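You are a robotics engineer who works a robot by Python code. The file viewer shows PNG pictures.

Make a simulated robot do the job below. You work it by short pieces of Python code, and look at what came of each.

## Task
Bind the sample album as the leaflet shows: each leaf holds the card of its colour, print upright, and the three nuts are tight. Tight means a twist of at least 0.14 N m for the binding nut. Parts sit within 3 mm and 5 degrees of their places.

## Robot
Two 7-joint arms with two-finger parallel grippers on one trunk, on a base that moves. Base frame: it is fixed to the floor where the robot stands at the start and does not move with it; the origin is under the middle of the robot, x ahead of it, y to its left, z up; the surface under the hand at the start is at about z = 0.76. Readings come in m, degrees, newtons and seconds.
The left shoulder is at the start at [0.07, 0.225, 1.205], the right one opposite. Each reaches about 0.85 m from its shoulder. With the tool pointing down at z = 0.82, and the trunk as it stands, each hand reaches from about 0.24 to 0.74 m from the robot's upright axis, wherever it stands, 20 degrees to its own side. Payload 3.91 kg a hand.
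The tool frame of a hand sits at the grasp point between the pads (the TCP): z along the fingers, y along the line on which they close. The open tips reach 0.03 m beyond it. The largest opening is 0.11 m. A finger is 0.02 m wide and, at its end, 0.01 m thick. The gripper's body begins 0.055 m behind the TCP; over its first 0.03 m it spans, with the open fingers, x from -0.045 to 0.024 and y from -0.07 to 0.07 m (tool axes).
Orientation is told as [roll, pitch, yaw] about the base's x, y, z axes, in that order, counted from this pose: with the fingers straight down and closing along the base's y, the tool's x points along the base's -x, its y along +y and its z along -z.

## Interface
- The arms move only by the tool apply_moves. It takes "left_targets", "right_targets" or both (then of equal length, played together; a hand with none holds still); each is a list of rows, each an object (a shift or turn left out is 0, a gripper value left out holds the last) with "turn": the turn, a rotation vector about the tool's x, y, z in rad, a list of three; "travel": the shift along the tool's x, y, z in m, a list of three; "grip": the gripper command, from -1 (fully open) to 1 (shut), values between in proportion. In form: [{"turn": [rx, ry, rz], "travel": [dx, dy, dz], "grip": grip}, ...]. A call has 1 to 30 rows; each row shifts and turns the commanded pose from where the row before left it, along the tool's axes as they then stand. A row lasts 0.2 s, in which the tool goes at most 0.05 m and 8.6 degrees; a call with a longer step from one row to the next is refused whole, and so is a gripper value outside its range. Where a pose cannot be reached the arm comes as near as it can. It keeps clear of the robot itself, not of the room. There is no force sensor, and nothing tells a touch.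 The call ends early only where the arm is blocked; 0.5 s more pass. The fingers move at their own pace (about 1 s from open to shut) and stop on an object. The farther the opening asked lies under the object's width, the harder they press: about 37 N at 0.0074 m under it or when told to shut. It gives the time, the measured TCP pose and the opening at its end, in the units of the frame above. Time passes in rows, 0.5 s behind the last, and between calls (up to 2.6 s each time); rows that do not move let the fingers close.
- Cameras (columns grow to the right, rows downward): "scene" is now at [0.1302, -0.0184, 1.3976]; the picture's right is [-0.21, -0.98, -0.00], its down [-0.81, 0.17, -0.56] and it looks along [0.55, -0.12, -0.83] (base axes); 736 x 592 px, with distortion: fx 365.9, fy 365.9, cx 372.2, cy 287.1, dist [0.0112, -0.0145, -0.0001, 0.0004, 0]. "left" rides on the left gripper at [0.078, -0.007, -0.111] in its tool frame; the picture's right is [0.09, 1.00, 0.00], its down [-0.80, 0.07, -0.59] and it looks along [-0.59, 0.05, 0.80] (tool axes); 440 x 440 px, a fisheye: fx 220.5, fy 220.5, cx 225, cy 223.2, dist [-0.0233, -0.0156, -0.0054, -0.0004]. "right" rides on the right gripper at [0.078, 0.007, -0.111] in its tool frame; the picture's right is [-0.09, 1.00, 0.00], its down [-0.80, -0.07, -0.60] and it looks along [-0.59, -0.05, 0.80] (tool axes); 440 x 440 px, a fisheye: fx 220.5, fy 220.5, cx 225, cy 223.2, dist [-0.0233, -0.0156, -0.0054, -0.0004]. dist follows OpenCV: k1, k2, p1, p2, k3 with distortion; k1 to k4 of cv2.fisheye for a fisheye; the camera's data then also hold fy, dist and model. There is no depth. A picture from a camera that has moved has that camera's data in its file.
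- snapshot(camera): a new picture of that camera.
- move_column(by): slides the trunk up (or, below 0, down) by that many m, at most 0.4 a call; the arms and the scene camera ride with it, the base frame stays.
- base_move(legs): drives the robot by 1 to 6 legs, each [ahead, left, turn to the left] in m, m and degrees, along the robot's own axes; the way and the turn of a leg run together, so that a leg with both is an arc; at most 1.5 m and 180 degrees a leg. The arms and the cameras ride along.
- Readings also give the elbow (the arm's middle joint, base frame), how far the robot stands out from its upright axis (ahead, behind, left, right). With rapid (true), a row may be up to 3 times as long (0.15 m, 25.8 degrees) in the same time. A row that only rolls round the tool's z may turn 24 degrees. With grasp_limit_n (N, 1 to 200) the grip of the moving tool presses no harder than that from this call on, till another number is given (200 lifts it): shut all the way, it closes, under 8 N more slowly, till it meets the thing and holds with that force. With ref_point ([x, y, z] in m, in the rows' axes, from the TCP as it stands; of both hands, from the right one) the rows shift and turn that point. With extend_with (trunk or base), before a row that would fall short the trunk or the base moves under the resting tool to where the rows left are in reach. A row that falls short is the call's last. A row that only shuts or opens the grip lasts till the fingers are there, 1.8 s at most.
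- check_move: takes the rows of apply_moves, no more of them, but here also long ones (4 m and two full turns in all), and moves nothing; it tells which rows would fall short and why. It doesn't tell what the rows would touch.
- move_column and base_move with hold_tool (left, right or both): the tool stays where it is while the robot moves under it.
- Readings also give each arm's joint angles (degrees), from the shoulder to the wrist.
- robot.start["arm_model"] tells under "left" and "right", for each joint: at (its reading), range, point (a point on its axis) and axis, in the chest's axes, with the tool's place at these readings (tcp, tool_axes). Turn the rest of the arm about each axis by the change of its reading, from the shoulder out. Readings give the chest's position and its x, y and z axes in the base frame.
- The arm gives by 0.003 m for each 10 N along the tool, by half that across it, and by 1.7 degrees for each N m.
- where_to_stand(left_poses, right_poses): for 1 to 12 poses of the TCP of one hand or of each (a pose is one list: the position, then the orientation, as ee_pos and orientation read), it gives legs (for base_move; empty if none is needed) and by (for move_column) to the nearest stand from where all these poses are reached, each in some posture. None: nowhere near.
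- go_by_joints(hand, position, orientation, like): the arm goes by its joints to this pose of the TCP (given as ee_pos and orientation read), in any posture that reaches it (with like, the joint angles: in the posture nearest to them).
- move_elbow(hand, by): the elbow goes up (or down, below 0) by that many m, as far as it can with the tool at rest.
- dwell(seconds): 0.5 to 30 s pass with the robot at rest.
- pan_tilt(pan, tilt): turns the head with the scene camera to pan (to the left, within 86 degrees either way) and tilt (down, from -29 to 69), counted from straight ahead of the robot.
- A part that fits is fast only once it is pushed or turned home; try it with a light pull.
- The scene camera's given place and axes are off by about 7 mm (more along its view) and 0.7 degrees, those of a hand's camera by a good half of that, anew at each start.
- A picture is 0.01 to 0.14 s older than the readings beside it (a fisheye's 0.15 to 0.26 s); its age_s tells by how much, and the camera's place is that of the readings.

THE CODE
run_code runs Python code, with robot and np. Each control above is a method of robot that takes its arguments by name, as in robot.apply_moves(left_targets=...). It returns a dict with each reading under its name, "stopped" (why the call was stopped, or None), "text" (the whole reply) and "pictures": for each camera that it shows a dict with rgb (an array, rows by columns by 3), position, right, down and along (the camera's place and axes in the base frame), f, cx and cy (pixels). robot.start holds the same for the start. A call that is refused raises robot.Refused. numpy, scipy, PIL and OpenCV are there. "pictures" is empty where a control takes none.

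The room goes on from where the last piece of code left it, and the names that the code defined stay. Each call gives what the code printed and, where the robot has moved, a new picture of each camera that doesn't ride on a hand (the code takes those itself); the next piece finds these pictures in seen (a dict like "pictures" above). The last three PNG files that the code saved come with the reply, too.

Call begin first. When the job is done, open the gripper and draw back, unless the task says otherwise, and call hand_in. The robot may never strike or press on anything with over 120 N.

Request:
begin()

```text
The code runs in /workdir/runs/start0.
t: 0.0
left_ee_pos: [0.512, 0.0285, 1.0935]
left_orientation: [0.1, 0.1, 0.0]
left_finger_gap: 0.1101
left_joint angles: [123.1, 10.5, -109.0, 80.7, -83.7, 33.8, 156.6]
left_elbow: [0.3238, 0.2624, 1.3613]
right_ee_pos: [0.451, -0.4177, 1.0737]
right_orientation: [0.2, 0.2, -0.1]
right_finger_gap: 0.1099
right_joint angles: [-22.7, 125.9, 22.0, 99.1, -78.9, 31.4, 116.3]
right_elbow: [0.1575, -0.4629, 1.3651]
trunk travel left (down, up): [-0.7, 0.24]
robot x, y, heading: [0.0013, -0.0019, -0.2]
stands out: [0.561, 0.265, 0.332, 0.544]
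chest position: [0.0058, -0.0023, 1.2044]
chest axes: [[1.0, 0.0, -0.0041], [0.0, 1.0, 0.0017], [0.0041, -0.0017, 1.0]]
head pan, tilt: [-12.2, 55.4]
at 0 s; pictures: scene
```

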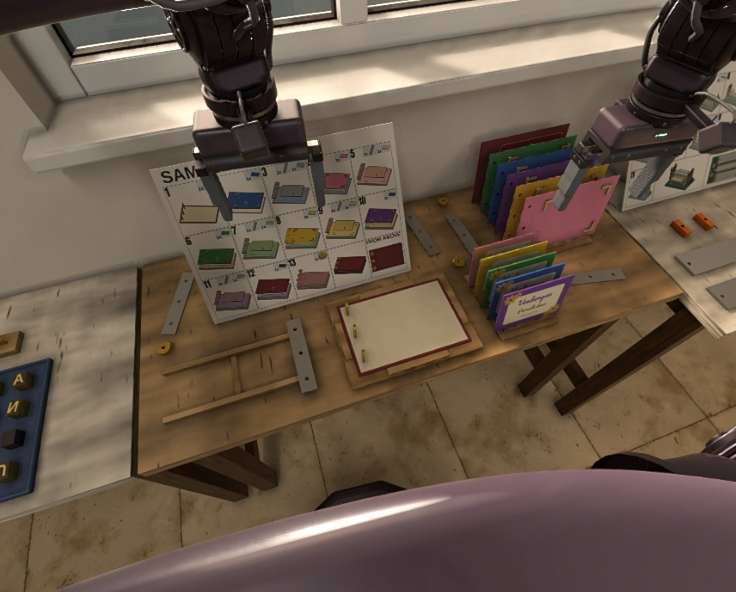

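```python
import numpy as np, cv2, os
from PIL import Image
print(os.getcwd())
print({k:(v if k not in('pictures','text') else None) for k,v in robot.start.items()})
def save(pic,name,scale=1,crop=None):
    im=pic['rgb'] if isinstance(pic,dict) else pic
    if crop: im=im[crop[1]:crop[3],crop[0]:crop[2]]
    if scale!=1: im=cv2.resize(np.ascontiguousarray(im),None,fx=scale,fy=scale,interpolation=cv2.INTER_CUBIC)
    Image.fromarray(im).save(name)
r=robot.snapshot(camera='left'); L=r['pictures']['left']; print({k:v for k,v in L.items() if k!='rgb'})
r=robot.snapshot(camera='right'); Rr=r['pictures']['right']
save(L,'l.png',2); save(Rr,'r.png',2)
S=robot.start['pictures']['scene']
print({k:v for k,v in S.items() if k!='rgb'})
save(S,'s.png',4,(140,110,430,330))
```

```text
/workdir/runs/start0
{'stopped': None, 'text': None, 't': 0.0, 'left_ee_pos': [0.512, 0.0285, 1.0935], 'left_orientation': [0.1, 0.1, 0.0], 'left_finger_gap': 0.1101, 'left_joint angles': [123.1, 10.5, -109.0, 80.7, -83.7, 33.8, 156.6], 'left_elbow': [0.3238, 0.2624, 1.3613], 'right_ee_pos': [0.451, -0.4177, 1.0737], 'right_orientation': [0.2, 0.2, -0.1], 'right_finger_gap': 0.1099, 'right_joint angles': [-22.7, 125.9, 22.0, 99.1, -78.9, 31.4, 116.3], 'right_elbow': [0.1575, -0.4629, 1.3651], 'trunk travel left (down, up)': [-0.7, 0.24], 'robot x, y, heading': [0.0013, -0.0019, -0.2], 'stands out': [0.561, 0.265, 0.332, 0.544], 'chest position': [0.0058, -0.0023, 1.2044], 'chest axes': [[1.0, 0.0, -0.0041], [0.0, 1.0, 0.0017], [0.0041, -0.0017, 1.0]], 'head pan, tilt': [-12.2, 55.4], 'pictures': None, 'arm_model': {'left': {'at': [123.09, 10.51, -109.01, 80.71, -83.69, 33.81, 156.59], 'range': [[-66.0, 170.0], [-23.0, 147.0], [-147.0, 147.0], [2.0, 144.0], [-84.0, 84.0], [-115.0, 115.0], [-172.0, 172.0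]], 'point': [[0.0651, 0.157, 0.0002], [0.0651, 0.227, 0.0001], [0.139, 0.2435, 0.0487], [0.318, 0.2634, 0.1585], [0.4618, 0.0169, 0.1451], [0.5006, 0.0333, 0.083], [0.501, 0.0332, 0.028]], 'axis': [[0.0, -1.0, 0.0017], [-0.5493, 0.0014, 0.8356], [-0.8216, -0.1832, -0.5398], [0.4697, 0.3189, -0.8232], [-0.7587, -0.331, -0.5611], [-0.397, 0.9178, -0.0046], [-0.007, 0.002, 1.0]], 'slides': [False, False, False, False, False, False, False], 'tcp': [0.5019, 0.033, -0.107], 'tool_axes': [[-1.0, 0.0004, -0.007], [0.0004, 1.0, -0.002], [0.007, -0.002, -1.0]]}, 'right': {'at': [-22.65, 125.89, 21.98, 99.08, -78.91, 31.36, 116.28], 'range': [[-66.0, 170.0], [-23.0, 147.0], [-147.0, 147.0], [2.0, 144.0], [-84.0, 84.0], [-115.0, 115.0], [-172.0, 172.0]], 'point': [[0.0651, -0.153, 0.0007], [0.0651, -0.223, 0.0008], [0.0852, -0.2958, 0.0497], [0.1516, -0.4613, 0.1624], [0.4228, -0.3785, 0.1277], [0.4405, -0.4137, 0.0639], [0.4409, -0.4138, 0.0089]], 'axis': [[0.0, -1.0, 0.0017], [-0.9244, 0.0006, 0.3813], [0.2236, -0.8092, 0.5434], [-0.0595, 0.5451, 0.8363], [0.3743, -0.7644, 0.5249], [0.8967, 0.4427, 0.0053], [0.007, -0.0024, -1.0]], 'slides': [False, False, False, False, False, False, False], 'tcp': [0.4419, -0.4141, -0.1261], 'tool_axes': [[-1.0, 0.0001, -0.007], [0.0001, 1.0, -0.0024], [0.007, -0.0024, -1.0]]}}}
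{'position': array([0.4329, 0.0226, 1.2056]), 'right': array([-0.0868,  0.9963,  0.0018]), 'down': array([0.8014, 0.0688, 0.5942]), 'along': array([ 0.5918,  0.053 , -0.8044]), 'f': 220.5, 'cx': 225.0, 'cy': 223.2, 'fy': 220.5, 'dist': array([-0.0233, -0.0156, -0.0054, -0.0004]), 'model': 'fisheye', 'age_s': 0.232}
{'position': array([ 0.1302, -0.0184,  1.3976]), 'right': array([-2.111e-01, -9.775e-01, -8.000e-04]), 'down': array([-0.8072,  0.1748, -0.5638]), 'along': array([ 0.5512, -0.1184, -0.8259]), 'f': 365.9, 'cx': 372.2, 'cy': 287.1, 'fy': 365.9, 'dist': array([ 0.0112, -0.0145, -0.0001,  0.0004,  0.    ]), 'model': 'radial', 'age_s': 0.033}
at 0 s; pictures: l.png, r.png, s.png
```

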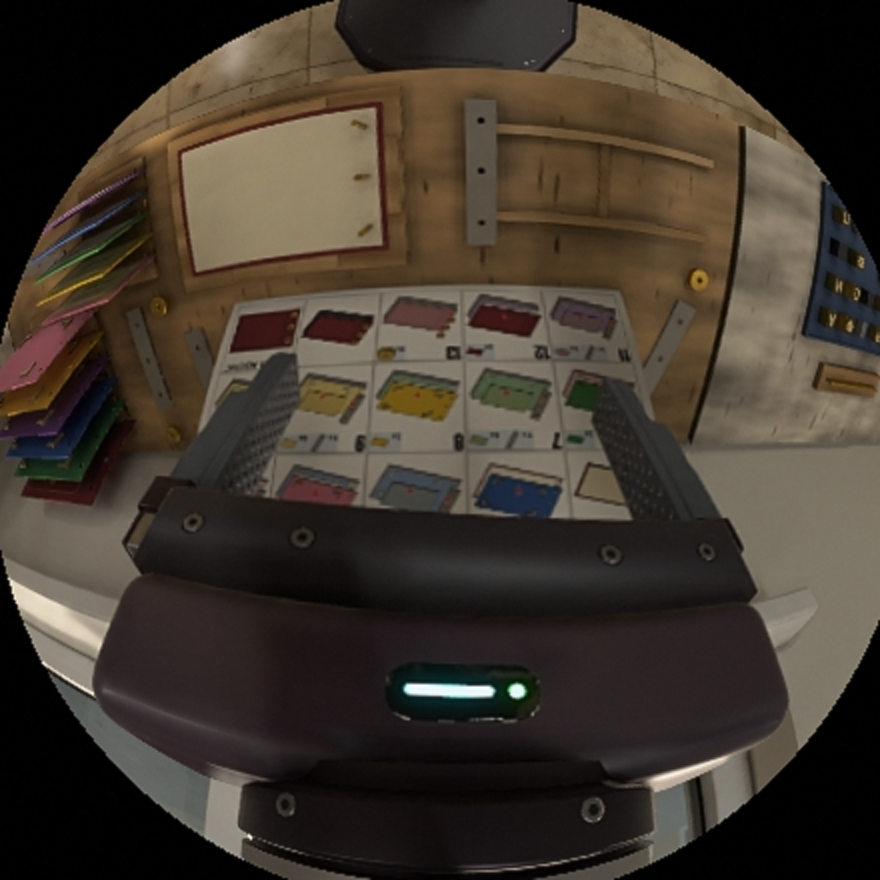

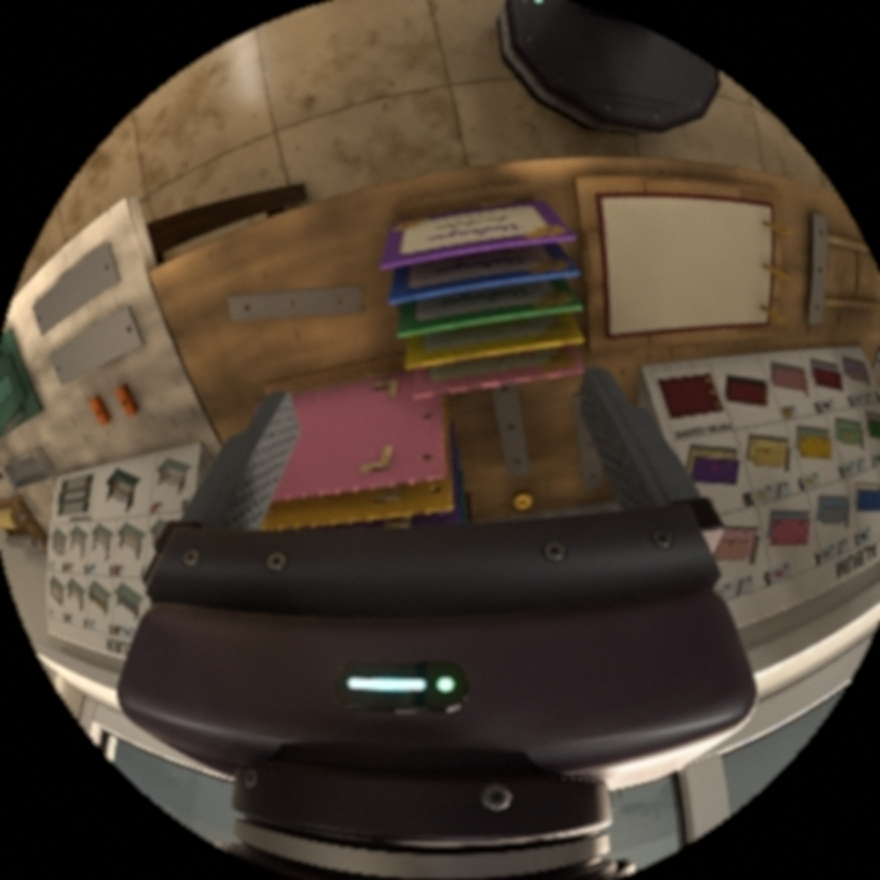

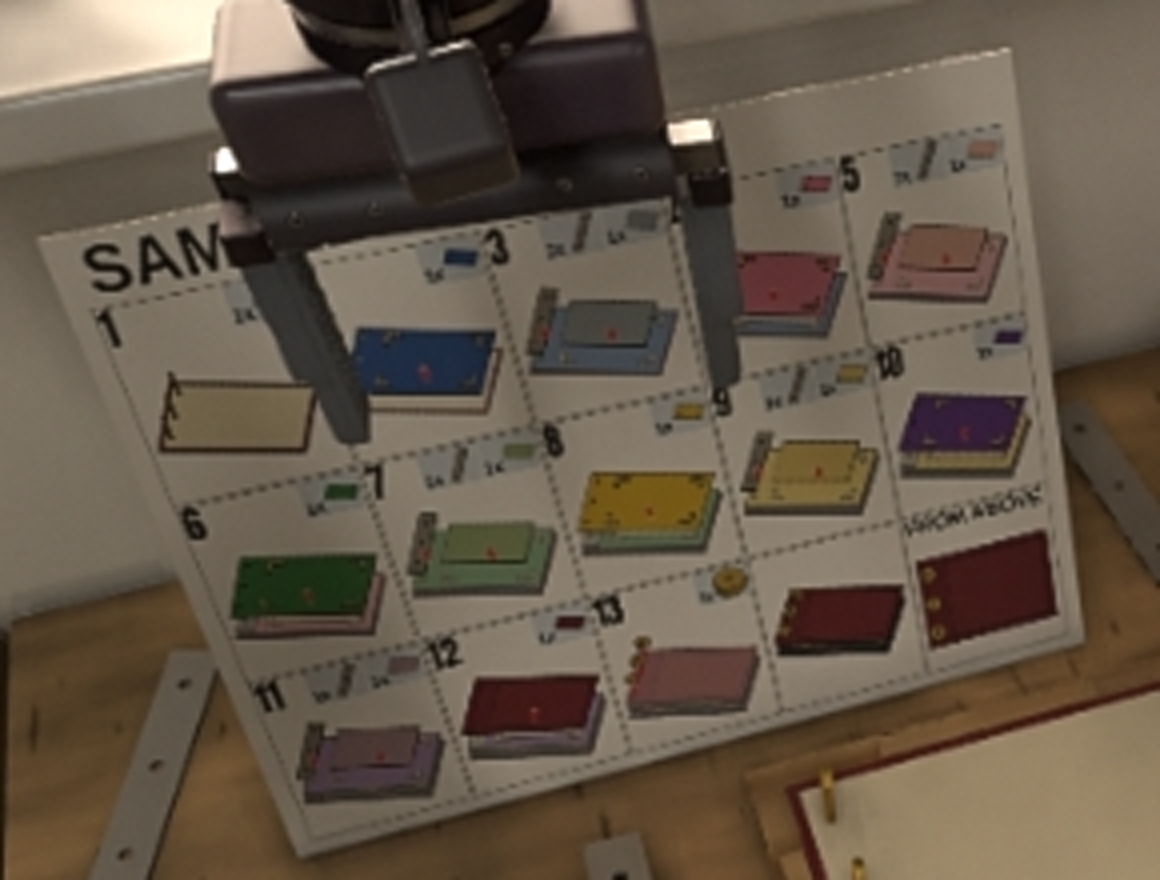

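```python
import time
from scipy.spatial.transform import Rotation as Rot, Slerp
np.set_printoptions(precision=4,suppress=True,linewidth=150)
R0=np.diag([-1.,1,-1])
def ori2R(o): return Rot.from_euler('xyz',o,degrees=True).as_matrix()@R0
def R2ori(R): return Rot.from_matrix(R@R0.T).as_euler('xyz',degrees=True)
ST={}
def upd(r):
    global LAST
    LAST=r
    for k,v in r.items():
        if k not in('pictures','text'): ST[k]=v
    return r
upd(robot.start)
def pose(h): return np.array(ST[h+'_ee_pos'],float), ori2R(ST[h+'_orientation'])
def camR(p): return np.array([p['right'],p['down'],p['along']],float).T
def Kof(p): return np.array([[p['f'],0,p['cx']],[0,p.get('fy',p['f']),p['cy']],[0,0,1.]])
def rays(p,uv):
    uv=np.array(uv,float).reshape(-1,2)
    if p['model']=='fisheye':
        m=(uv-[p['cx'],p['cy']])/p['f']; td=np.linalg.norm(m,axis=1); k=p['dist']; t=td.copy()
        for _ in range(20):
            f=t*(1+k[0]*t**2+k[1]*t**4+k[2]*t**6+k[3]*t**8)-td
            df=1+3*k[0]*t**2+5*k[1]*t**4+7*k[2]*t**6+9*k[3]*t**8
            t-=f/df
        d=np.c_[m/np.maximum(td,1e-9)[:,None]*np.sin(t)[:,None],np.cos(t)]
    else:
        n=cv2.undistortPoints(uv.reshape(-1,1,2),Kof(p),np.array(p['dist'],float)).reshape(-1,2)
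        d=np.c_[n,np.ones(len(n))]; d/=np.linalg.norm(d,axis=1)[:,None]
    return d@camR(p).T
def proj(p,X):
    X=np.array(X,float).reshape(-1,3); c=(X-p['position'])@camR(p); k=p['dist']
    if p['model']=='fisheye':
        r=np.linalg.norm(c[:,:2],axis=1); t=np.arctan2(r,c[:,2])
        td=t*(1+k[0]*t**2+k[1]*t**4+k[2]*t**6+k[3]*t**8)
        td=np.where(t>1.45,9,td)
        return c[:,:2]/np.maximum(r,1e-12)[:,None]*td[:,None]*p['f']+[p['cx'],p['cy']]
    x=c[:,0]/c[:,2];y=c[:,1]/c[:,2];r2=x*x+y*y;rad=1+k[0]*r2+k[1]*r2**2+k[4]*r2**3
    return np.c_[x*rad+2*k[2]*x*y+k[3]*(r2+2*x*x),y*rad+k[2]*(r2+2*y*y)+2*k[3]*x*y]*p['f']+[p['cx'],p['cy']]
def onz(p,uv,z):
    d=rays(p,uv); o=np.array(p['position']); return o+d*((z-o[2])/d[:,2])[:,None]
def tri(obs):
    A=np.zeros((3,3));b=np.zeros(3)
    for p,uv in obs:
        d=rays(p,uv)[0];M=np.eye(3)-np.outer(d,d);A+=M;b+=M@p['position']
    X=np.linalg.solve(A,b)
    return X,[np.round(proj(p,X)[0]-uv,1).tolist() for p,uv in obs]
def warp(p,O,U,V,w,h,res):
    uu,vv=np.meshgrid(np.arange(int(round(w/res)))*res,np.arange(int(round(h/res)))*res)
    X=np.array(O)+uu[...,None]*np.array(U)+vv[...,None]*np.array(V)
    q=proj(p,X.reshape(-1,3)).reshape(*uu.shape,2).astype(np.float32)
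    return cv2.remap(p['rgb'],q[...,0],q[...,1],cv2.INTER_CUBIC)
def top(p,x0,x1,y0,y1,z,res=0.0005,grid=0.05,gain=1.0):
    im=warp(p,[x1,y1,z],[0,-1,0],[-1,0,0],y1-y0,x1-x0,res)
    im=np.clip(im.astype(float)*gain,0,255).astype(np.uint8)
    if grid:
        for x in np.arange(np.ceil(x0/grid)*grid,x1,grid):
            v=int(round((x1-x)/res)); cv2.line(im,(0,v),(12,v),(0,255,255),1); cv2.putText(im,'%.2f'%x,(14,v+4),0,0.4,(0,255,255),1)
            for y in np.arange(np.ceil(y0/grid)*grid,y1,grid):
                u=int(round((y1-y)/res)); cv2.drawMarker(im,(u,v),(0,255,255),cv2.MARKER_CROSS,5,1)
        for y in np.arange(np.ceil(y0/grid)*grid,y1,grid):
            u=int(round((y1-y)/res)); cv2.line(im,(u,0),(u,12),(0,255,255),1); cv2.putText(im,'%.2f'%y,(u-15,24),0,0.4,(0,255,255),1)
    return im
save(top(S,0.25,0.85,-0.7,0.45,0.76,0.001,gain=1.3),'t.png')
for uv,uv2 in [((164,348),(699/2,280/2)),((301,352),(482/2,171/2)),((458,261),(160/2,306/2))]:
    print(tri([(S,uv),(L,uv2)]))
```

```text
(array([0.4984, 0.3032, 0.7709]), [[-2.1, -0.6], [-1.3, -0.9]])
(array([0.4316, 0.0517, 0.7761]), [[-0.6, 0.2], [-0.6, -0.0]])
(array([ 0.5719, -0.3033,  0.7785]), [[0.5, -0.5], [0.5, -0.4]])
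at 0 s; pictures: t.png
```

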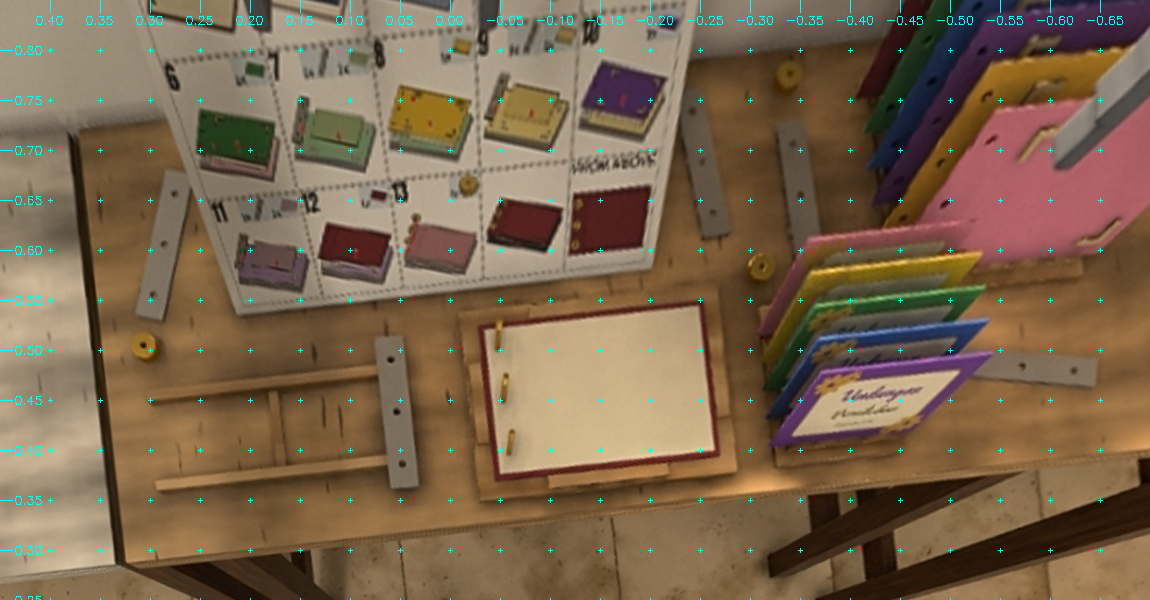

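```python
CMD={h:pose(h) for h in('left','right')}
GR={'left':-1.,'right':-1.}
def mkrows(p,R,wps,step=0.04,dstep=7.5,grip=None):
    rows=[]
    for w in wps:
        p1=np.array(w[0],float) if w[0] is not None else p.copy(); R1=w[1] if w[1] is not None else R
        st=w[2] if len(w)>2 and w[2] else step
        rv=Rot.from_matrix(R.T@R1).as_rotvec()
        n=max(1,int(np.ceil(max(np.linalg.norm(p1-p)/st,np.degrees(np.linalg.norm(rv))/dstep)-1e-6)))
        dp=(p1-p)/n; dR=Rot.from_rotvec(rv/n).as_matrix()
        for i in range(n):
            row={'travel':(R.T@dp).tolist(),'turn':(rv/n).tolist()}
            if grip is not None: row['grip']=float(grip)
            rows.append(row); p=p+dp; R=R@dR
    return rows,p,R
def rep(h):
    p,R=pose(h); cp,cR=CMD[h]
    print(h,'t',ST['t'],'pos',p,'ori',ST[h+'_orientation'],'gap',ST[h+'_finger_gap'],'err mm',np.round((p-cp)*1e3,1),'deg',np.round(np.degrees(Rot.from_matrix(R@cR.T).as_rotvec()),1),'J',ST[h+'_joint angles'],'stop',ST.get('stopped'))
class Stop(Exception): pass
def path(h,wps,step=0.04,dstep=7.5,grip=None,quiet=False,strict=True,**kw):
    p,R=CMD[h]
    if grip is not None: GR[h]=grip
    rows,p1,R1=mkrows(p,R,wps,step,dstep,grip)
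    for i in range(0,len(rows),30):
        r=upd(robot.apply_moves(**{h+'_targets':rows[i:i+30]},**kw))
        if r['stopped']:
            print('STOPPED',r['text']); CMD[h]=pose(h)
            if strict: raise Stop(r['stopped'])
            return r
    CMD[h]=(p1,R1)
    if not quiet: rep(h)
    return r
def go(h,p=None,R=None,**kw): return path(h,[(p,R)],**kw)
def snap(c):
    r=upd(robot.snapshot(camera=c)); p=r['pictures'][c]
    if c!='scene': p['tp'],p['tR']=pose(c)
    return p
r=go('left',[0.42,0.36,1.10],ori2R([0,0,0]))
print(r['text']); print(r['pictures'].keys())
r=upd(robot.pan_tilt(pan=2,tilt=42))
S1=snap('scene'); save(S1,'s.png',3,(200,150,560,450))
```

```text
left t 2.3 pos [0.4233 0.3431 1.0965] ori [0.0, 0.1, -0.1] gap 0.1101 err mm [  3.3 -16.9  -3.5] deg [ 0.   0.1 -0.1] J [157.2, 55.5, -145.5, 110.1, -84.9, 31.9, 128.5] stop None
t: 2.3
left_ee_pos: [0.4233, 0.3431, 1.0965]
left_orientation: [0.0, 0.1, -0.1]
left_finger_gap: 0.1101
left_joint angles: [157.2, 55.5, -145.5, 110.1, -84.9, 31.9, 128.5]
left_elbow: [0.1531, 0.4657, 1.3599]
left hand out of reach, approached as far as the arm can: row 9 (row 9: joint 3, 5 at its end (1 is at the shoulder); short by 0.019 m and 0.0 degrees)
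right_ee_pos: [0.4512, -0.4167, 1.0735]
right_orientation: [0.2, 0.2, -0.1]
right_finger_gap: 0.1099
right_joint angles: [-23.0, 126.1, 22.0, 98.6, -78.8, 31.6, 116.1]
right_elbow: [0.1578, -0.4604, 1.3657]
left joints allow a turn about the tool's z of: [300.0, -40.0]
trunk travel left (down, up): [-0.7, 0.24]
robot x, y, heading: [0.0013, -0.0019, -0.2]
stands out: [0.501, 0.265, 0.546, 0.541]
chest position: [0.0044, 0.0003, 1.2036]
chest axes: [[1.0, -0.0001, -0.0035], [0.0001, 1.0, 0.0003], [0.0035, -0.0003, 1.0]]
head pan, tilt: [-12.2, 55.4]
dict_keys([])
at 3 s; pictures: scene, s.png
```

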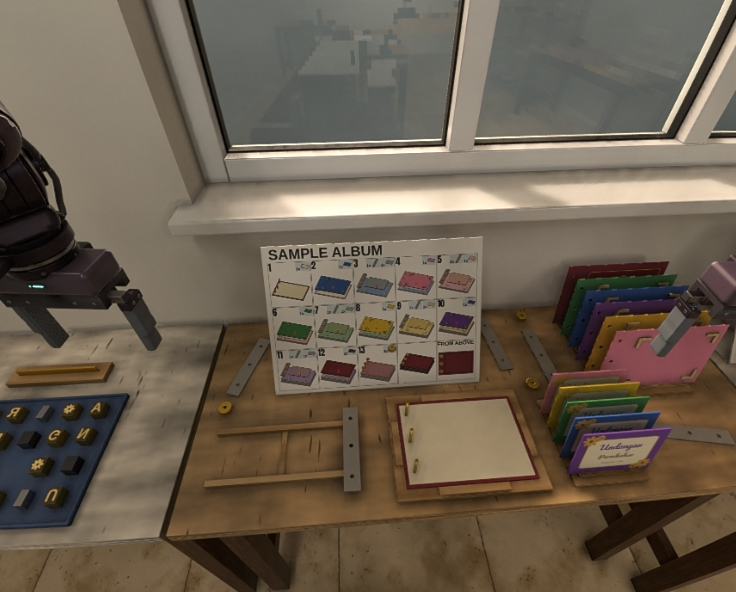

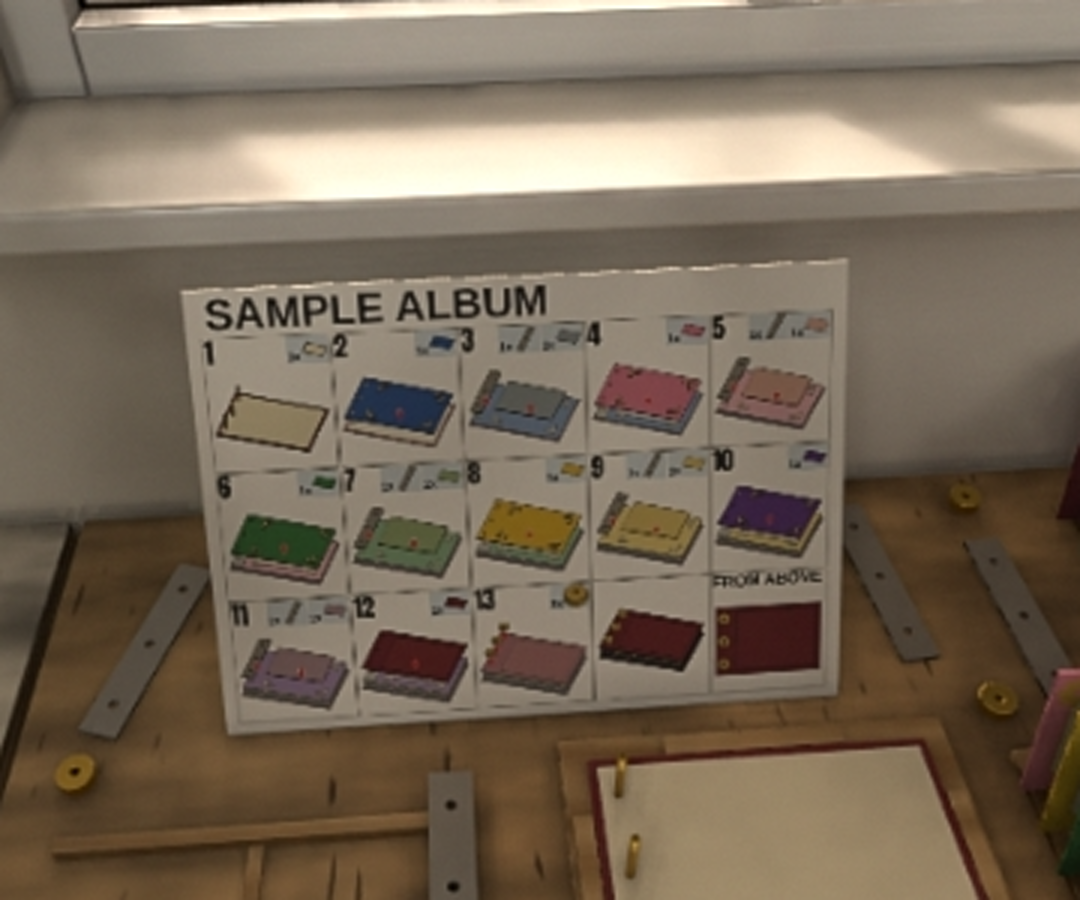

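```python
CMD['left']=pose('left')
AM=robot.start['arm_model']
for h in AM:
    AM[h]={k:np.array(v,float) for k,v in AM[h].items()}
    AM[h]['axis']/=np.linalg.norm(AM[h]['axis'],axis=1)[:,None]
    U,_,Vt=np.linalg.svd(AM[h]['tool_axes'].T); AM[h]['Rt']=U@Vt
def chest(): 
    U,_,Vt=np.linalg.svd(np.array(ST['chest axes'],float).T); return np.array(ST['chest position'],float),U@Vt
def rod(a,t):
    K=np.array([[0,-a[2],a[1]],[a[2],0,-a[0]],[-a[1],a[0],0]]); return np.eye(3)+np.sin(t)*K+(1-np.cos(t))*K@K
def fk(h,q,ch=None,full=False):
    m=AM[h]; p,R=ch if ch is not None else chest(); p=p.copy(); pts=[];axs=[]
    for i in range(7):
        pts.append(p+R@m['point'][i]); axs.append(R@m['axis'][i])
        Ri=rod(m['axis'][i],np.radians(q[i]-m['at'][i])); p=p+R@(m['point'][i]-Ri@m['point'][i]); R=R@Ri
    P=p+R@m['tcp']; RR=R@m['Rt']
    return (P,RR,np.array(pts),np.array(axs)) if full else (P,RR)
for h in('left','right'):
    P,RR=fk(h,ST[h+'_joint angles']); print(P,R2ori(RR),pose(h)[0])
def ik(h,p,R,q0,ch=None,it=60,center=0.0):
    m=AM[h]; lo,hi=m['range'].T; q=np.clip(np.array(q0,float),lo+.5,hi-.5); mid=(lo+hi)/2; hw=(hi-lo)/2
    ch=ch if ch is not None else chest()
    for k in range(it):
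        P,RR,pts,axs=fk(h,q,ch,True)
        e=np.r_[p-P,0.3*Rot.from_matrix(R@RR.T).as_rotvec()]
        if np.linalg.norm(e)<2e-4 and (center==0 or k>it-8): break
        J=np.r_[np.cross(axs,P-pts).T,0.3*axs.T]
        free=np.ones(7)
        for _ in range(3):
            Jf=J*free; Ji=Jf.T@np.linalg.inv(Jf@Jf.T+1e-4*np.eye(6)); dq=Ji@e
            if center and k<it-10:
                u=(q-mid)/hw; dq=dq+(np.eye(7)-Ji@Jf)@(-center*u**5*free)
            dq=np.degrees(dq); dq*=min(1,20/max(abs(dq).max(),1e-9))
            bad=((q+dq<lo)|(q+dq>hi))&(free>0)
            if not bad.any(): break
            free[bad]=0
        q=np.clip(q+dq,lo,hi)
    P,RR=fk(h,q,ch); e=np.r_[p-P,0.3*Rot.from_matrix(R@RR.T).as_rotvec()]
    return q,np.linalg.norm(e),np.minimum(q-lo,hi-q).min()
rng=np.random.default_rng(0)
def iks(h,p,R,n=20,ch=None,show=4):
    lo,hi=AM[h]['range'].T; out=[]
    for i in range(n):
        q,e,mg=ik(h,np.array(p,float),R,lo+(hi-lo)*rng.uniform(.1,.9,7),ch,center=0.3)
        if e<1e-3 and not any(abs(q-o[1]).max()<20 for o in out): out.append((mg,q,fk(h,q,ch,True)[2][3]))
    out.sort(key=lambda o:-o[0])
    for o in out[:show]: print('  mg %.0f'%o[0],np.round(o[1]),'elbow',np.round(o[2],2))
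    return out
for h in AM:
    P,RR,pts,axs=fk(h,np.zeros(7),(np.zeros(3),np.eye(3)),True); print(h,P,'\n',RR,'\n',pts,'\n',axs)
def toolR(z,y):
    z=np.array(z,float);z/=np.linalg.norm(z);y=np.array(y,float);y-=z*(y@z);y/=np.linalg.norm(y);return np.array([np.cross(y,z),y,z]).T
t0=time.time()
for yaw in(0,90,180,-90):
    print('left down yaw',yaw); iks('left',[0.45,0.05,0.9],ori2R([0,0,yaw]))
print(time.time()-t0)
```

```text
[0.4192 0.3458 1.0971] [ 0.0245 -0.0832 -0.0209] [0.4246 0.3431 1.097 ]
[ 0.4468 -0.4141  1.0761] [-0.0381 -0.1578  0.0067] [ 0.4509 -0.4166  1.0738]
left [ 0.0684  0.2256 -0.8499] 
 [[-1.      0.0001  0.0039]
 [ 0.0001  1.     -0.0017]
 [-0.0039 -0.0017 -1.    ]] 
 [[ 0.0651  0.157   0.0002]
 [ 0.0651  0.227   0.0001]
 [ 0.0655  0.2269 -0.0899]
 [ 0.0863  0.2264 -0.2998]
 [ 0.0675  0.2259 -0.5849]
 [ 0.0678  0.2259 -0.6599]
 [ 0.068   0.2258 -0.7149]] 
 [[ 0.     -1.      0.0017]
 [ 1.     -0.      0.004 ]
 [-0.004   0.0018  1.    ]
 [-0.     -1.      0.0019]
 [ 1.     -0.      0.0039]
 [-0.     -1.      0.0018]
 [-0.0039  0.0017  1.    ]]
right [ 0.0686 -0.2245 -0.8491] 
 [[-1.     -0.0001  0.0041]
 [-0.0001  1.     -0.0017]
 [-0.0041 -0.0017 -1.    ]] 
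 [[ 0.0651 -0.153   0.0007]
 [ 0.0651 -0.223   0.0008]
 [ 0.0655 -0.2232 -0.0892]
 [ 0.0863 -0.2236 -0.2991]
 [ 0.0675 -0.2241 -0.5841]
 [ 0.0677 -0.2242 -0.6591]
 [ 0.068  -0.2243 -0.7141]] 
 [[ 0.     -1.      0.0017]
 [-1.     -0.0001 -0.0041]
 [ 0.0041 -0.0018 -1.    ]
 [ 0.0001 -1.      0.0017]
 [-1.     -0.0002 -0.0041]
 [ 0.0001 -1.      0.0018]
 [ 0.0041 -0.0017 -1.    ]]
left down yaw 0
  mg 5 [  97.   20. -106.   97.  -75.    5.  167.] elbow [0.36 0.31 1.23]
  mg 0 [ 127.    0. -145.  104.  -31.   25. -172.] elbow [0.32 0.22 1.37]
left down yaw 90
  mg 17 [ 105.   17. -116.   99.  -67.   11.  -99.] elbow [0.35 0.3  1.27]
left down yaw 180
  mg 16 [ 104.   18. -115.   99.  -68.   10.  -10.] elbow [0.35 0.3  1.27]
left down yaw -90
  mg 16 [ 104.   18. -115.   99.  -68.   10.   80.] elbow [0.35 0.3  1.27]
6.227006912231445
at 3 s; pictures: none, as the robot has not moved
```

```python
def path(h,wps,step=0.04,dstep=7.5,grip=None,quiet=False,strict=True,check=True,**kw):
    p,R=CMD[h]
    rows,p1,R1=mkrows(p,R,wps,step,dstep,grip)
    if check and len(rows)<=30:
        c=robot.check_move(**{h+'_targets':rows})
        global CHK; CHK=c
        if 'short' in c['text'] and 'no row' not in c['text'].lower() and check!='soft' and BADCHK(c):
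            print('CHECK:',c['text']); raise Stop('check')
    if grip is not None: GR[h]=grip
    for i in range(0,len(rows),30):
        r=upd(robot.apply_moves(**{h+'_targets':rows[i:i+30]},**kw))
        if r['stopped'] or 'out of reach' in r['text'] or 'blocked' in r['text']:
            print('STOPPED',r['stopped'],[l for l in r['text'].split('\n') if 'reach' in l or 'block' in l or 'short' in l]); CMD[h]=pose(h); rep(h)
            if strict: raise Stop(r['stopped'])
            return r
    CMD[h]=(p1,R1)
    if not quiet: rep(h)
    return r
rows,_,_=mkrows(*CMD['left'],[([0.42,0.15,1.0],ori2R([0,0,0]))])
c=robot.check_move(left_targets=rows); print(c)
rows,_,_=mkrows(*CMD['left'],[([0.42,0.75,1.3],ori2R([0,0,0]))])
c=robot.check_move(left_targets=rows); print(c)
for uv,uv2 in [((150,168),(261,247)),((392,122),(483,236)),((215,324),(275,394)),((411,271),(479,381))]:
    print(tri([(S,uv),(S1,uv2)]), onz(S1,uv2,0.76))
```

```text
{'stopped': None, 'text': 'every row is in reach', 'every row is in reach': '', 'pictures': {}}
{'stopped': None, 'text': 'left hand would fall short: row 1, 2, 3, 4, 5, 6, 7, 8, 9, 10, 11, 12 (row 1: joint 3, 5 at its end (1 is at the shoulder); short by 0.038 m and 0.0 degrees; the last pose is in reach with the trunk moved by 0.1 m; with extend_with the robot looks for a place from which the rows are in reach)', 'left hand would fall short': 'row 1, 2, 3, 4, 5, 6, 7, 8, 9, 10, 11, 12 (row 1: joint 3, 5 at its end (1 is at the shoulder); short by 0.038 m and 0.0 degrees; the last pose is in reach with the trunk moved by 0.1 m; with extend_with the robot looks for a place from which the rows are in reach)', 'pictures': {}}
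(array([0.6565, 0.2154, 1.0391]), [[-0.4, -0.2], [0.3, 0.3]]) [[1.0362 0.3735 0.76  ]]
(array([ 0.7579, -0.1931,  1.0018]), [[0.6, -0.9], [-0.7, 0.7]]) [[ 1.1195 -0.3105  0.76  ]]
(array([0.5857, 0.2396, 0.6818]), [[0.2, -0.3], [-0.3, 0.3]]) [[0.5394 0.214  0.76  ]]
(array([ 0.6637, -0.2376,  0.6416]), [[0.8, -0.4], [-0.9, 0.3]]) [[ 0.5851 -0.2029  0.76  ]]
at 3 s; pictures: scene
```

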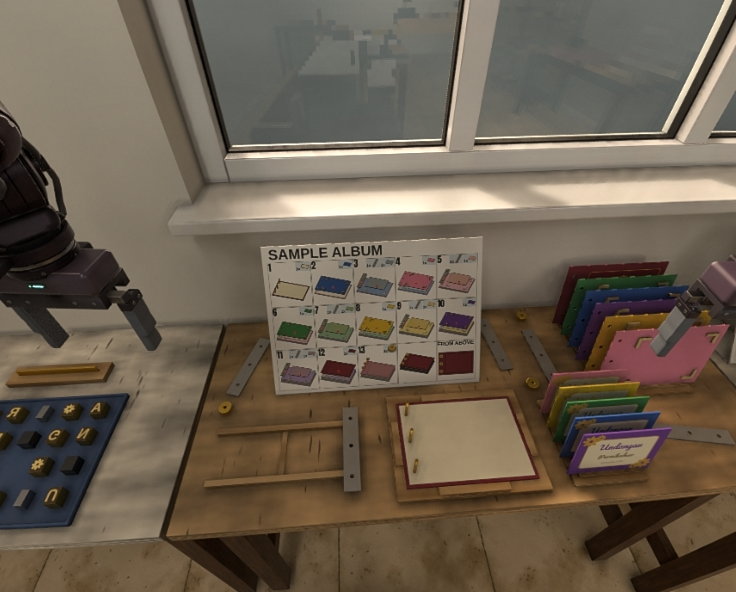

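```python
def BADCHK(c): return 'every row is in reach' not in c['text']
DB=[]
def snap(c,tag=None):
    r=upd(robot.snapshot(camera=c)); p=r['pictures'][c]
    p['cam']=c; p['tag']=tag; p['idx']=len(DB); p['st']=dict(ST)
    if c!='scene': p['tp'],p['tR']=pose(c)
    DB.append(p); return p
def rot180(im): return np.ascontiguousarray(im[::-1,::-1])
go('left',[0.42,0.15,1.04],ori2R([0,0,0]))
A1=snap('left','over')
go('left',[0.52,0.12,0.98],ori2R([0,-45,6]))
A2=snap('left','leaflet')
go('left',[0.54,-0.08,0.98],ori2R([0,-45,6]))
A3=snap('left','leaflet')
save(rot180(A2['rgb']),'a.png',2.5); save(rot180(A3['rgb']),'b.png',2.5)
```

```text
left t 5.7 pos [0.4201 0.1487 1.0435] ori [-0.1, -0.2, 0.0] gap 0.1101 err mm [ 0.1 -1.3  3.5] deg [-0.1 -0.2 -0. ] J [136.0, 35.8, -124.2, 118.8, -68.4, 29.1, 167.5] stop None
CHECK: left hand would fall short: row 5 (row 5: joint 5, 7 at its end (1 is at the shoulder); short by 0.007 m and 3.0 degrees; another posture of the arm reaches the last pose; with extend_with the robot looks for a place from which the rows are in reach)
Traceback (most recent call last):
  File "code6", line 12, in <module>
    go('left',[0.52,0.12,0.98],ori2R([0,-45,6]))
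    ~~^^^^^^^^^^^^^^^^^^^^^^^^^^^^^^^^^^^^^^^^^^
  File "code3", line 34, in go
    def go(h,p=None,R=None,**kw): return path(h,[(p,R)],**kw)
                                         ~~~~^^^^^^^^^^^^^^^^
  File "code5", line 9, in path
    print('CHECK:',c['text']); raise Stop('check')
                               ^^^^^^^^^^^^^^^^^^^
Stop: check
at 6 s; pictures: scene
```

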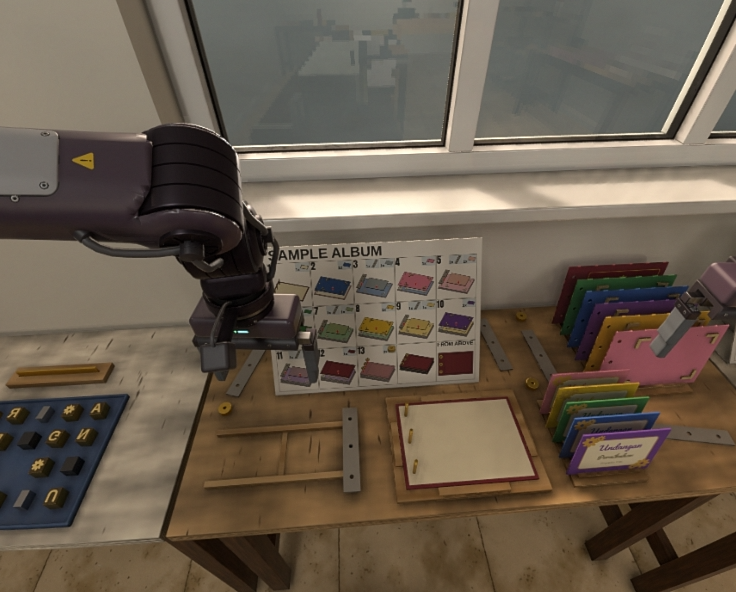

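```python
def sync(h): CMD[h]=pose(h)
sync('left')
path('left',[([0.42,0.15,1.04],ori2R([0,0,-90])),([0.42,0.15,1.04],ori2R([0,0,-174]))])
A2=snap('left','over')
sync('left')
def Rt(yaw,tilt,roll=0):
    # tool pointing toward heading yaw, tilt deg from straight down; roll=0: camera on top/far side
    return Rot.from_euler('z',yaw,degrees=True).as_matrix()@Rot.from_euler('y',-tilt,degrees=True).as_matrix()@np.diag([1.,-1,-1])@Rot.from_euler('z',roll,degrees=True).as_matrix()
go('left',[0.55,0.10,0.93],Rt(6,70))
A3=snap('left','leaflet')
go('left',[0.57,-0.08,0.93],Rt(0,70))
A4=snap('left','leaflet')
save(A2,'c.png',2);save(A3,'a.png',2.5); save(A4,'b.png',2.5)
```

```text
left t 11.7 pos [0.4199 0.1526 1.0416] ori [-0.3, 0.0, -173.9] gap 0.1101 err mm [-0.1  2.6  1.6] deg [0.3 0.  0.1] J [138.2, 34.7, -127.3, 119.0, -65.8, 30.2, -6.0] stop None
left t 14.4 pos [0.5499 0.0979 0.9296] ori [1.1, 70.0, -173.0] gap 0.1101 err mm [-0.1 -2.1 -0.4] deg [-0.4 -0.  -0. ] J [99.8, 12.3, -130.1, 108.7, -74.0, -70.7, 25.0] stop None
left t 15.9 pos [ 0.5681 -0.0822  0.9292] ori [1.5, 69.7, -178.6] gap 0.1101 err mm [-1.9 -2.2 -0.8] deg [-0.5  0.3 -0. ] J [88.5, -5.8, -115.2, 84.5, -66.4, -69.2, 2.3] stop None
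at 16 s; pictures: scene, c.png, a.png, b.png
```

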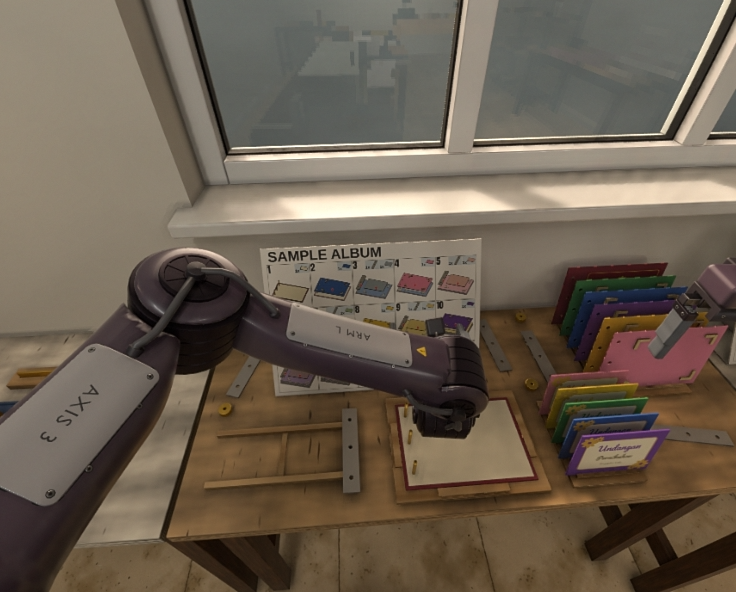

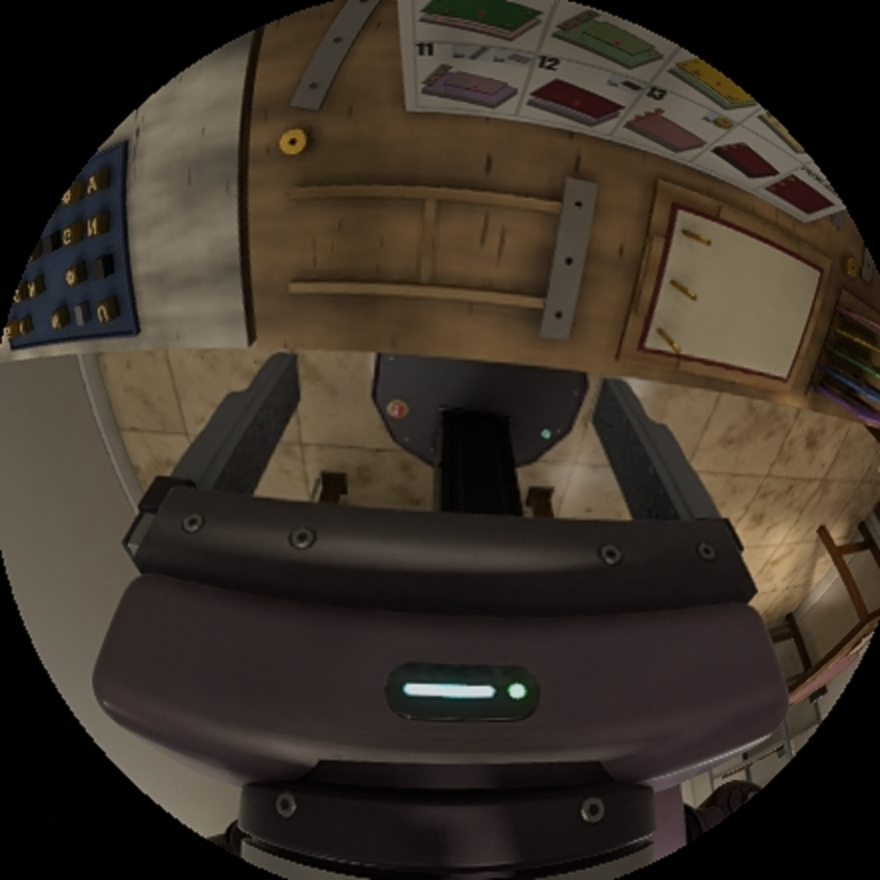

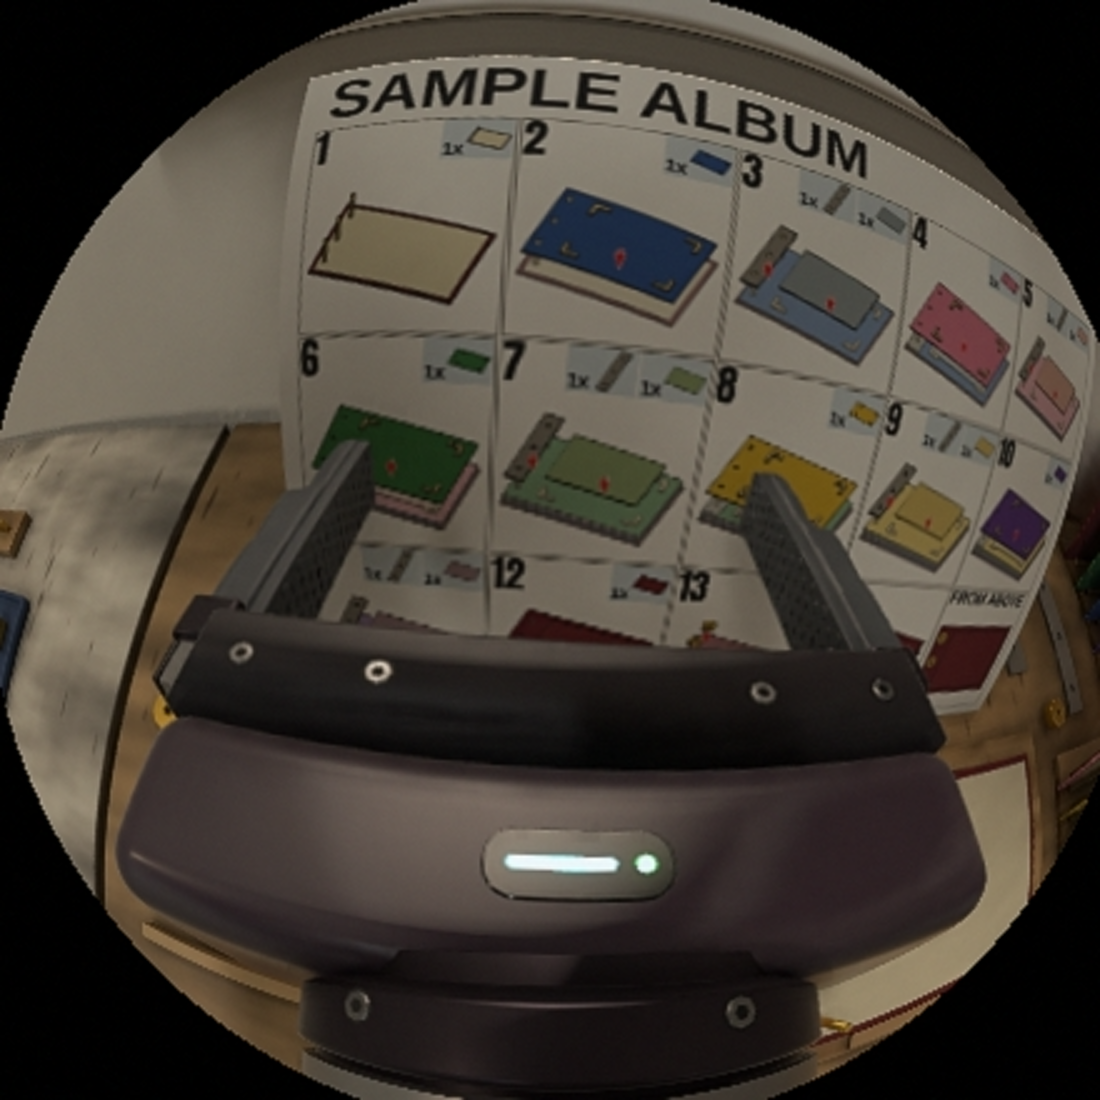

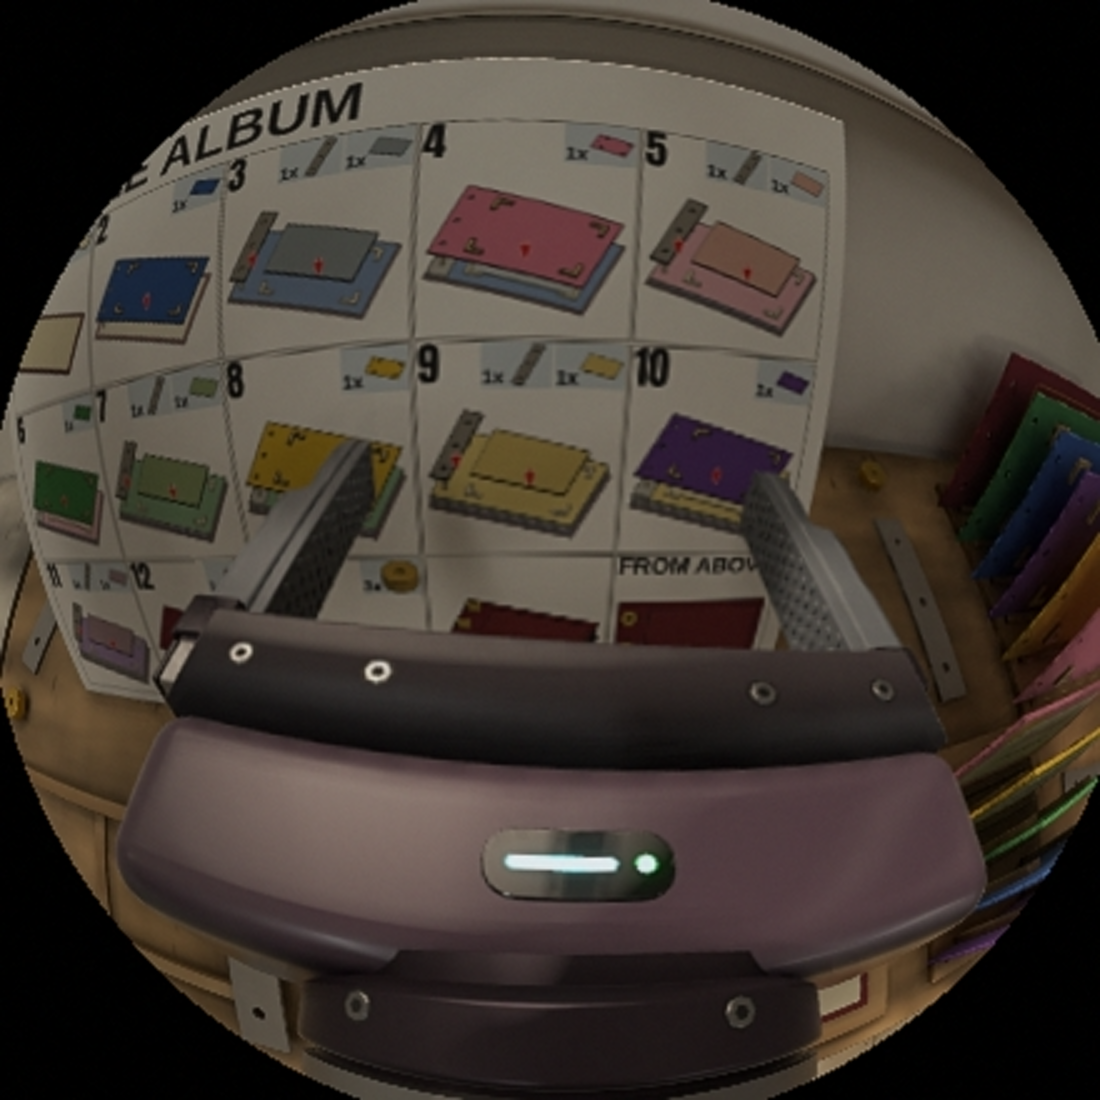

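```python
def free(h,p=None,R=None,**kw):
    sync(h); return go(h,p,R,**kw)
def settle(s=0.5): upd(robot.dwell(seconds=s))
free('left',[0.46,0.0,0.95],Rt(0,20))
cal=[]
for p,R in [([0.44,0.0,0.86],Rt(6,0)),([0.44,0.0,0.86],Rt(-60,10)),([0.44,0.02,0.86],Rt(-84,30)),([0.44,0.0,0.86],Rt(6,30)),([0.44,-0.01,0.86],Rt(80,10)),([0.44,-0.01,0.86],Rt(130,10))]:
    try:
        free('left',p,R); settle(); cal.append(snap('left','cal'))
    except Stop as e: print('skip')
def mosaic(ps,name,scale=1.5,n=3):
    ims=[cv2.resize(p['rgb'] if isinstance(p,dict) else p,None,fx=scale,fy=scale,interpolation=cv2.INTER_CUBIC) for p in ps]
    while len(ims)%n: ims.append(ims[0]*0)
    Image.fromarray(np.vstack([np.hstack(ims[i:i+n]) for i in range(0,len(ims),n)])).save(name)
mosaic(cal,'a.png',1.3)
```

```text
left t 17.9 pos [ 0.4599 -0.0001  0.949 ] ori [-0.2, 20.1, 179.7] gap 0.1101 err mm [-0.1 -0.1 -1. ] deg [ 0.2 -0.1 -0.2] J [106.6, 13.3, -106.9, 107.3, -74.0, -8.7, 3.2] stop None
left t 19.0 pos [0.4405 0.0011 0.8618] ori [-0.3, 0.1, -173.8] gap 0.1101 err mm [0.5 1.1 1.8] deg [ 0.3 -0.1  0.2] J [96.8, 10.2, -113.0, 93.5, -67.9, 5.2, -0.9] stop None
left t 21.6 pos [ 0.4404 -0.0003  0.8591] ori [0.1, 10.3, 119.8] gap 0.1101 err mm [ 0.4 -0.3 -0.9] deg [-0.3 -0.1 -0.2] J [104.9, 14.0, -123.6, 103.5, -48.5, 2.6, -62.2] stop None
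left t 23.6 pos [0.4384 0.0199 0.8601] ori [-0.1, 30.0, 96.1] gap 0.1101 err mm [-1.6 -0.1  0.1] deg [ 0.  -0.1  0.1] J [100.8, 33.1, -127.4, 109.2, -27.9, 4.3, -100.4] stop None
left t 27.5 pos [ 0.4417 -0.0017  0.8616] ori [0.1, 29.8, -174.0] gap 0.1101 err mm [ 1.7 -1.7  1.6] deg [-0.1  0.2 -0. ] J [92.5, 7.1, -112.9, 106.2, -75.5, -33.0, 16.3] stop None
left t 30.9 pos [ 0.4404 -0.0092  0.8583] ori [0.0, 10.2, -99.8] gap 0.1101 err mm [ 0.4  0.8 -1.7] deg [ 0.2 -0.   0.2] J [101.2, -2.6, -120.1, 87.4, -70.0, 10.4, 78.5] stop None
left t 33.2 pos [ 0.4404 -0.008   0.8606] ori [0.4, 10.1, -50.1] gap 0.1101 err mm [0.4 2.  0.6] deg [ 0.3 -0.2 -0.2] J [99.1, -1.0, -118.0, 82.4, -72.0, 17.6, 121.6] stop None
at 34 s; pictures: scene, a.png
```

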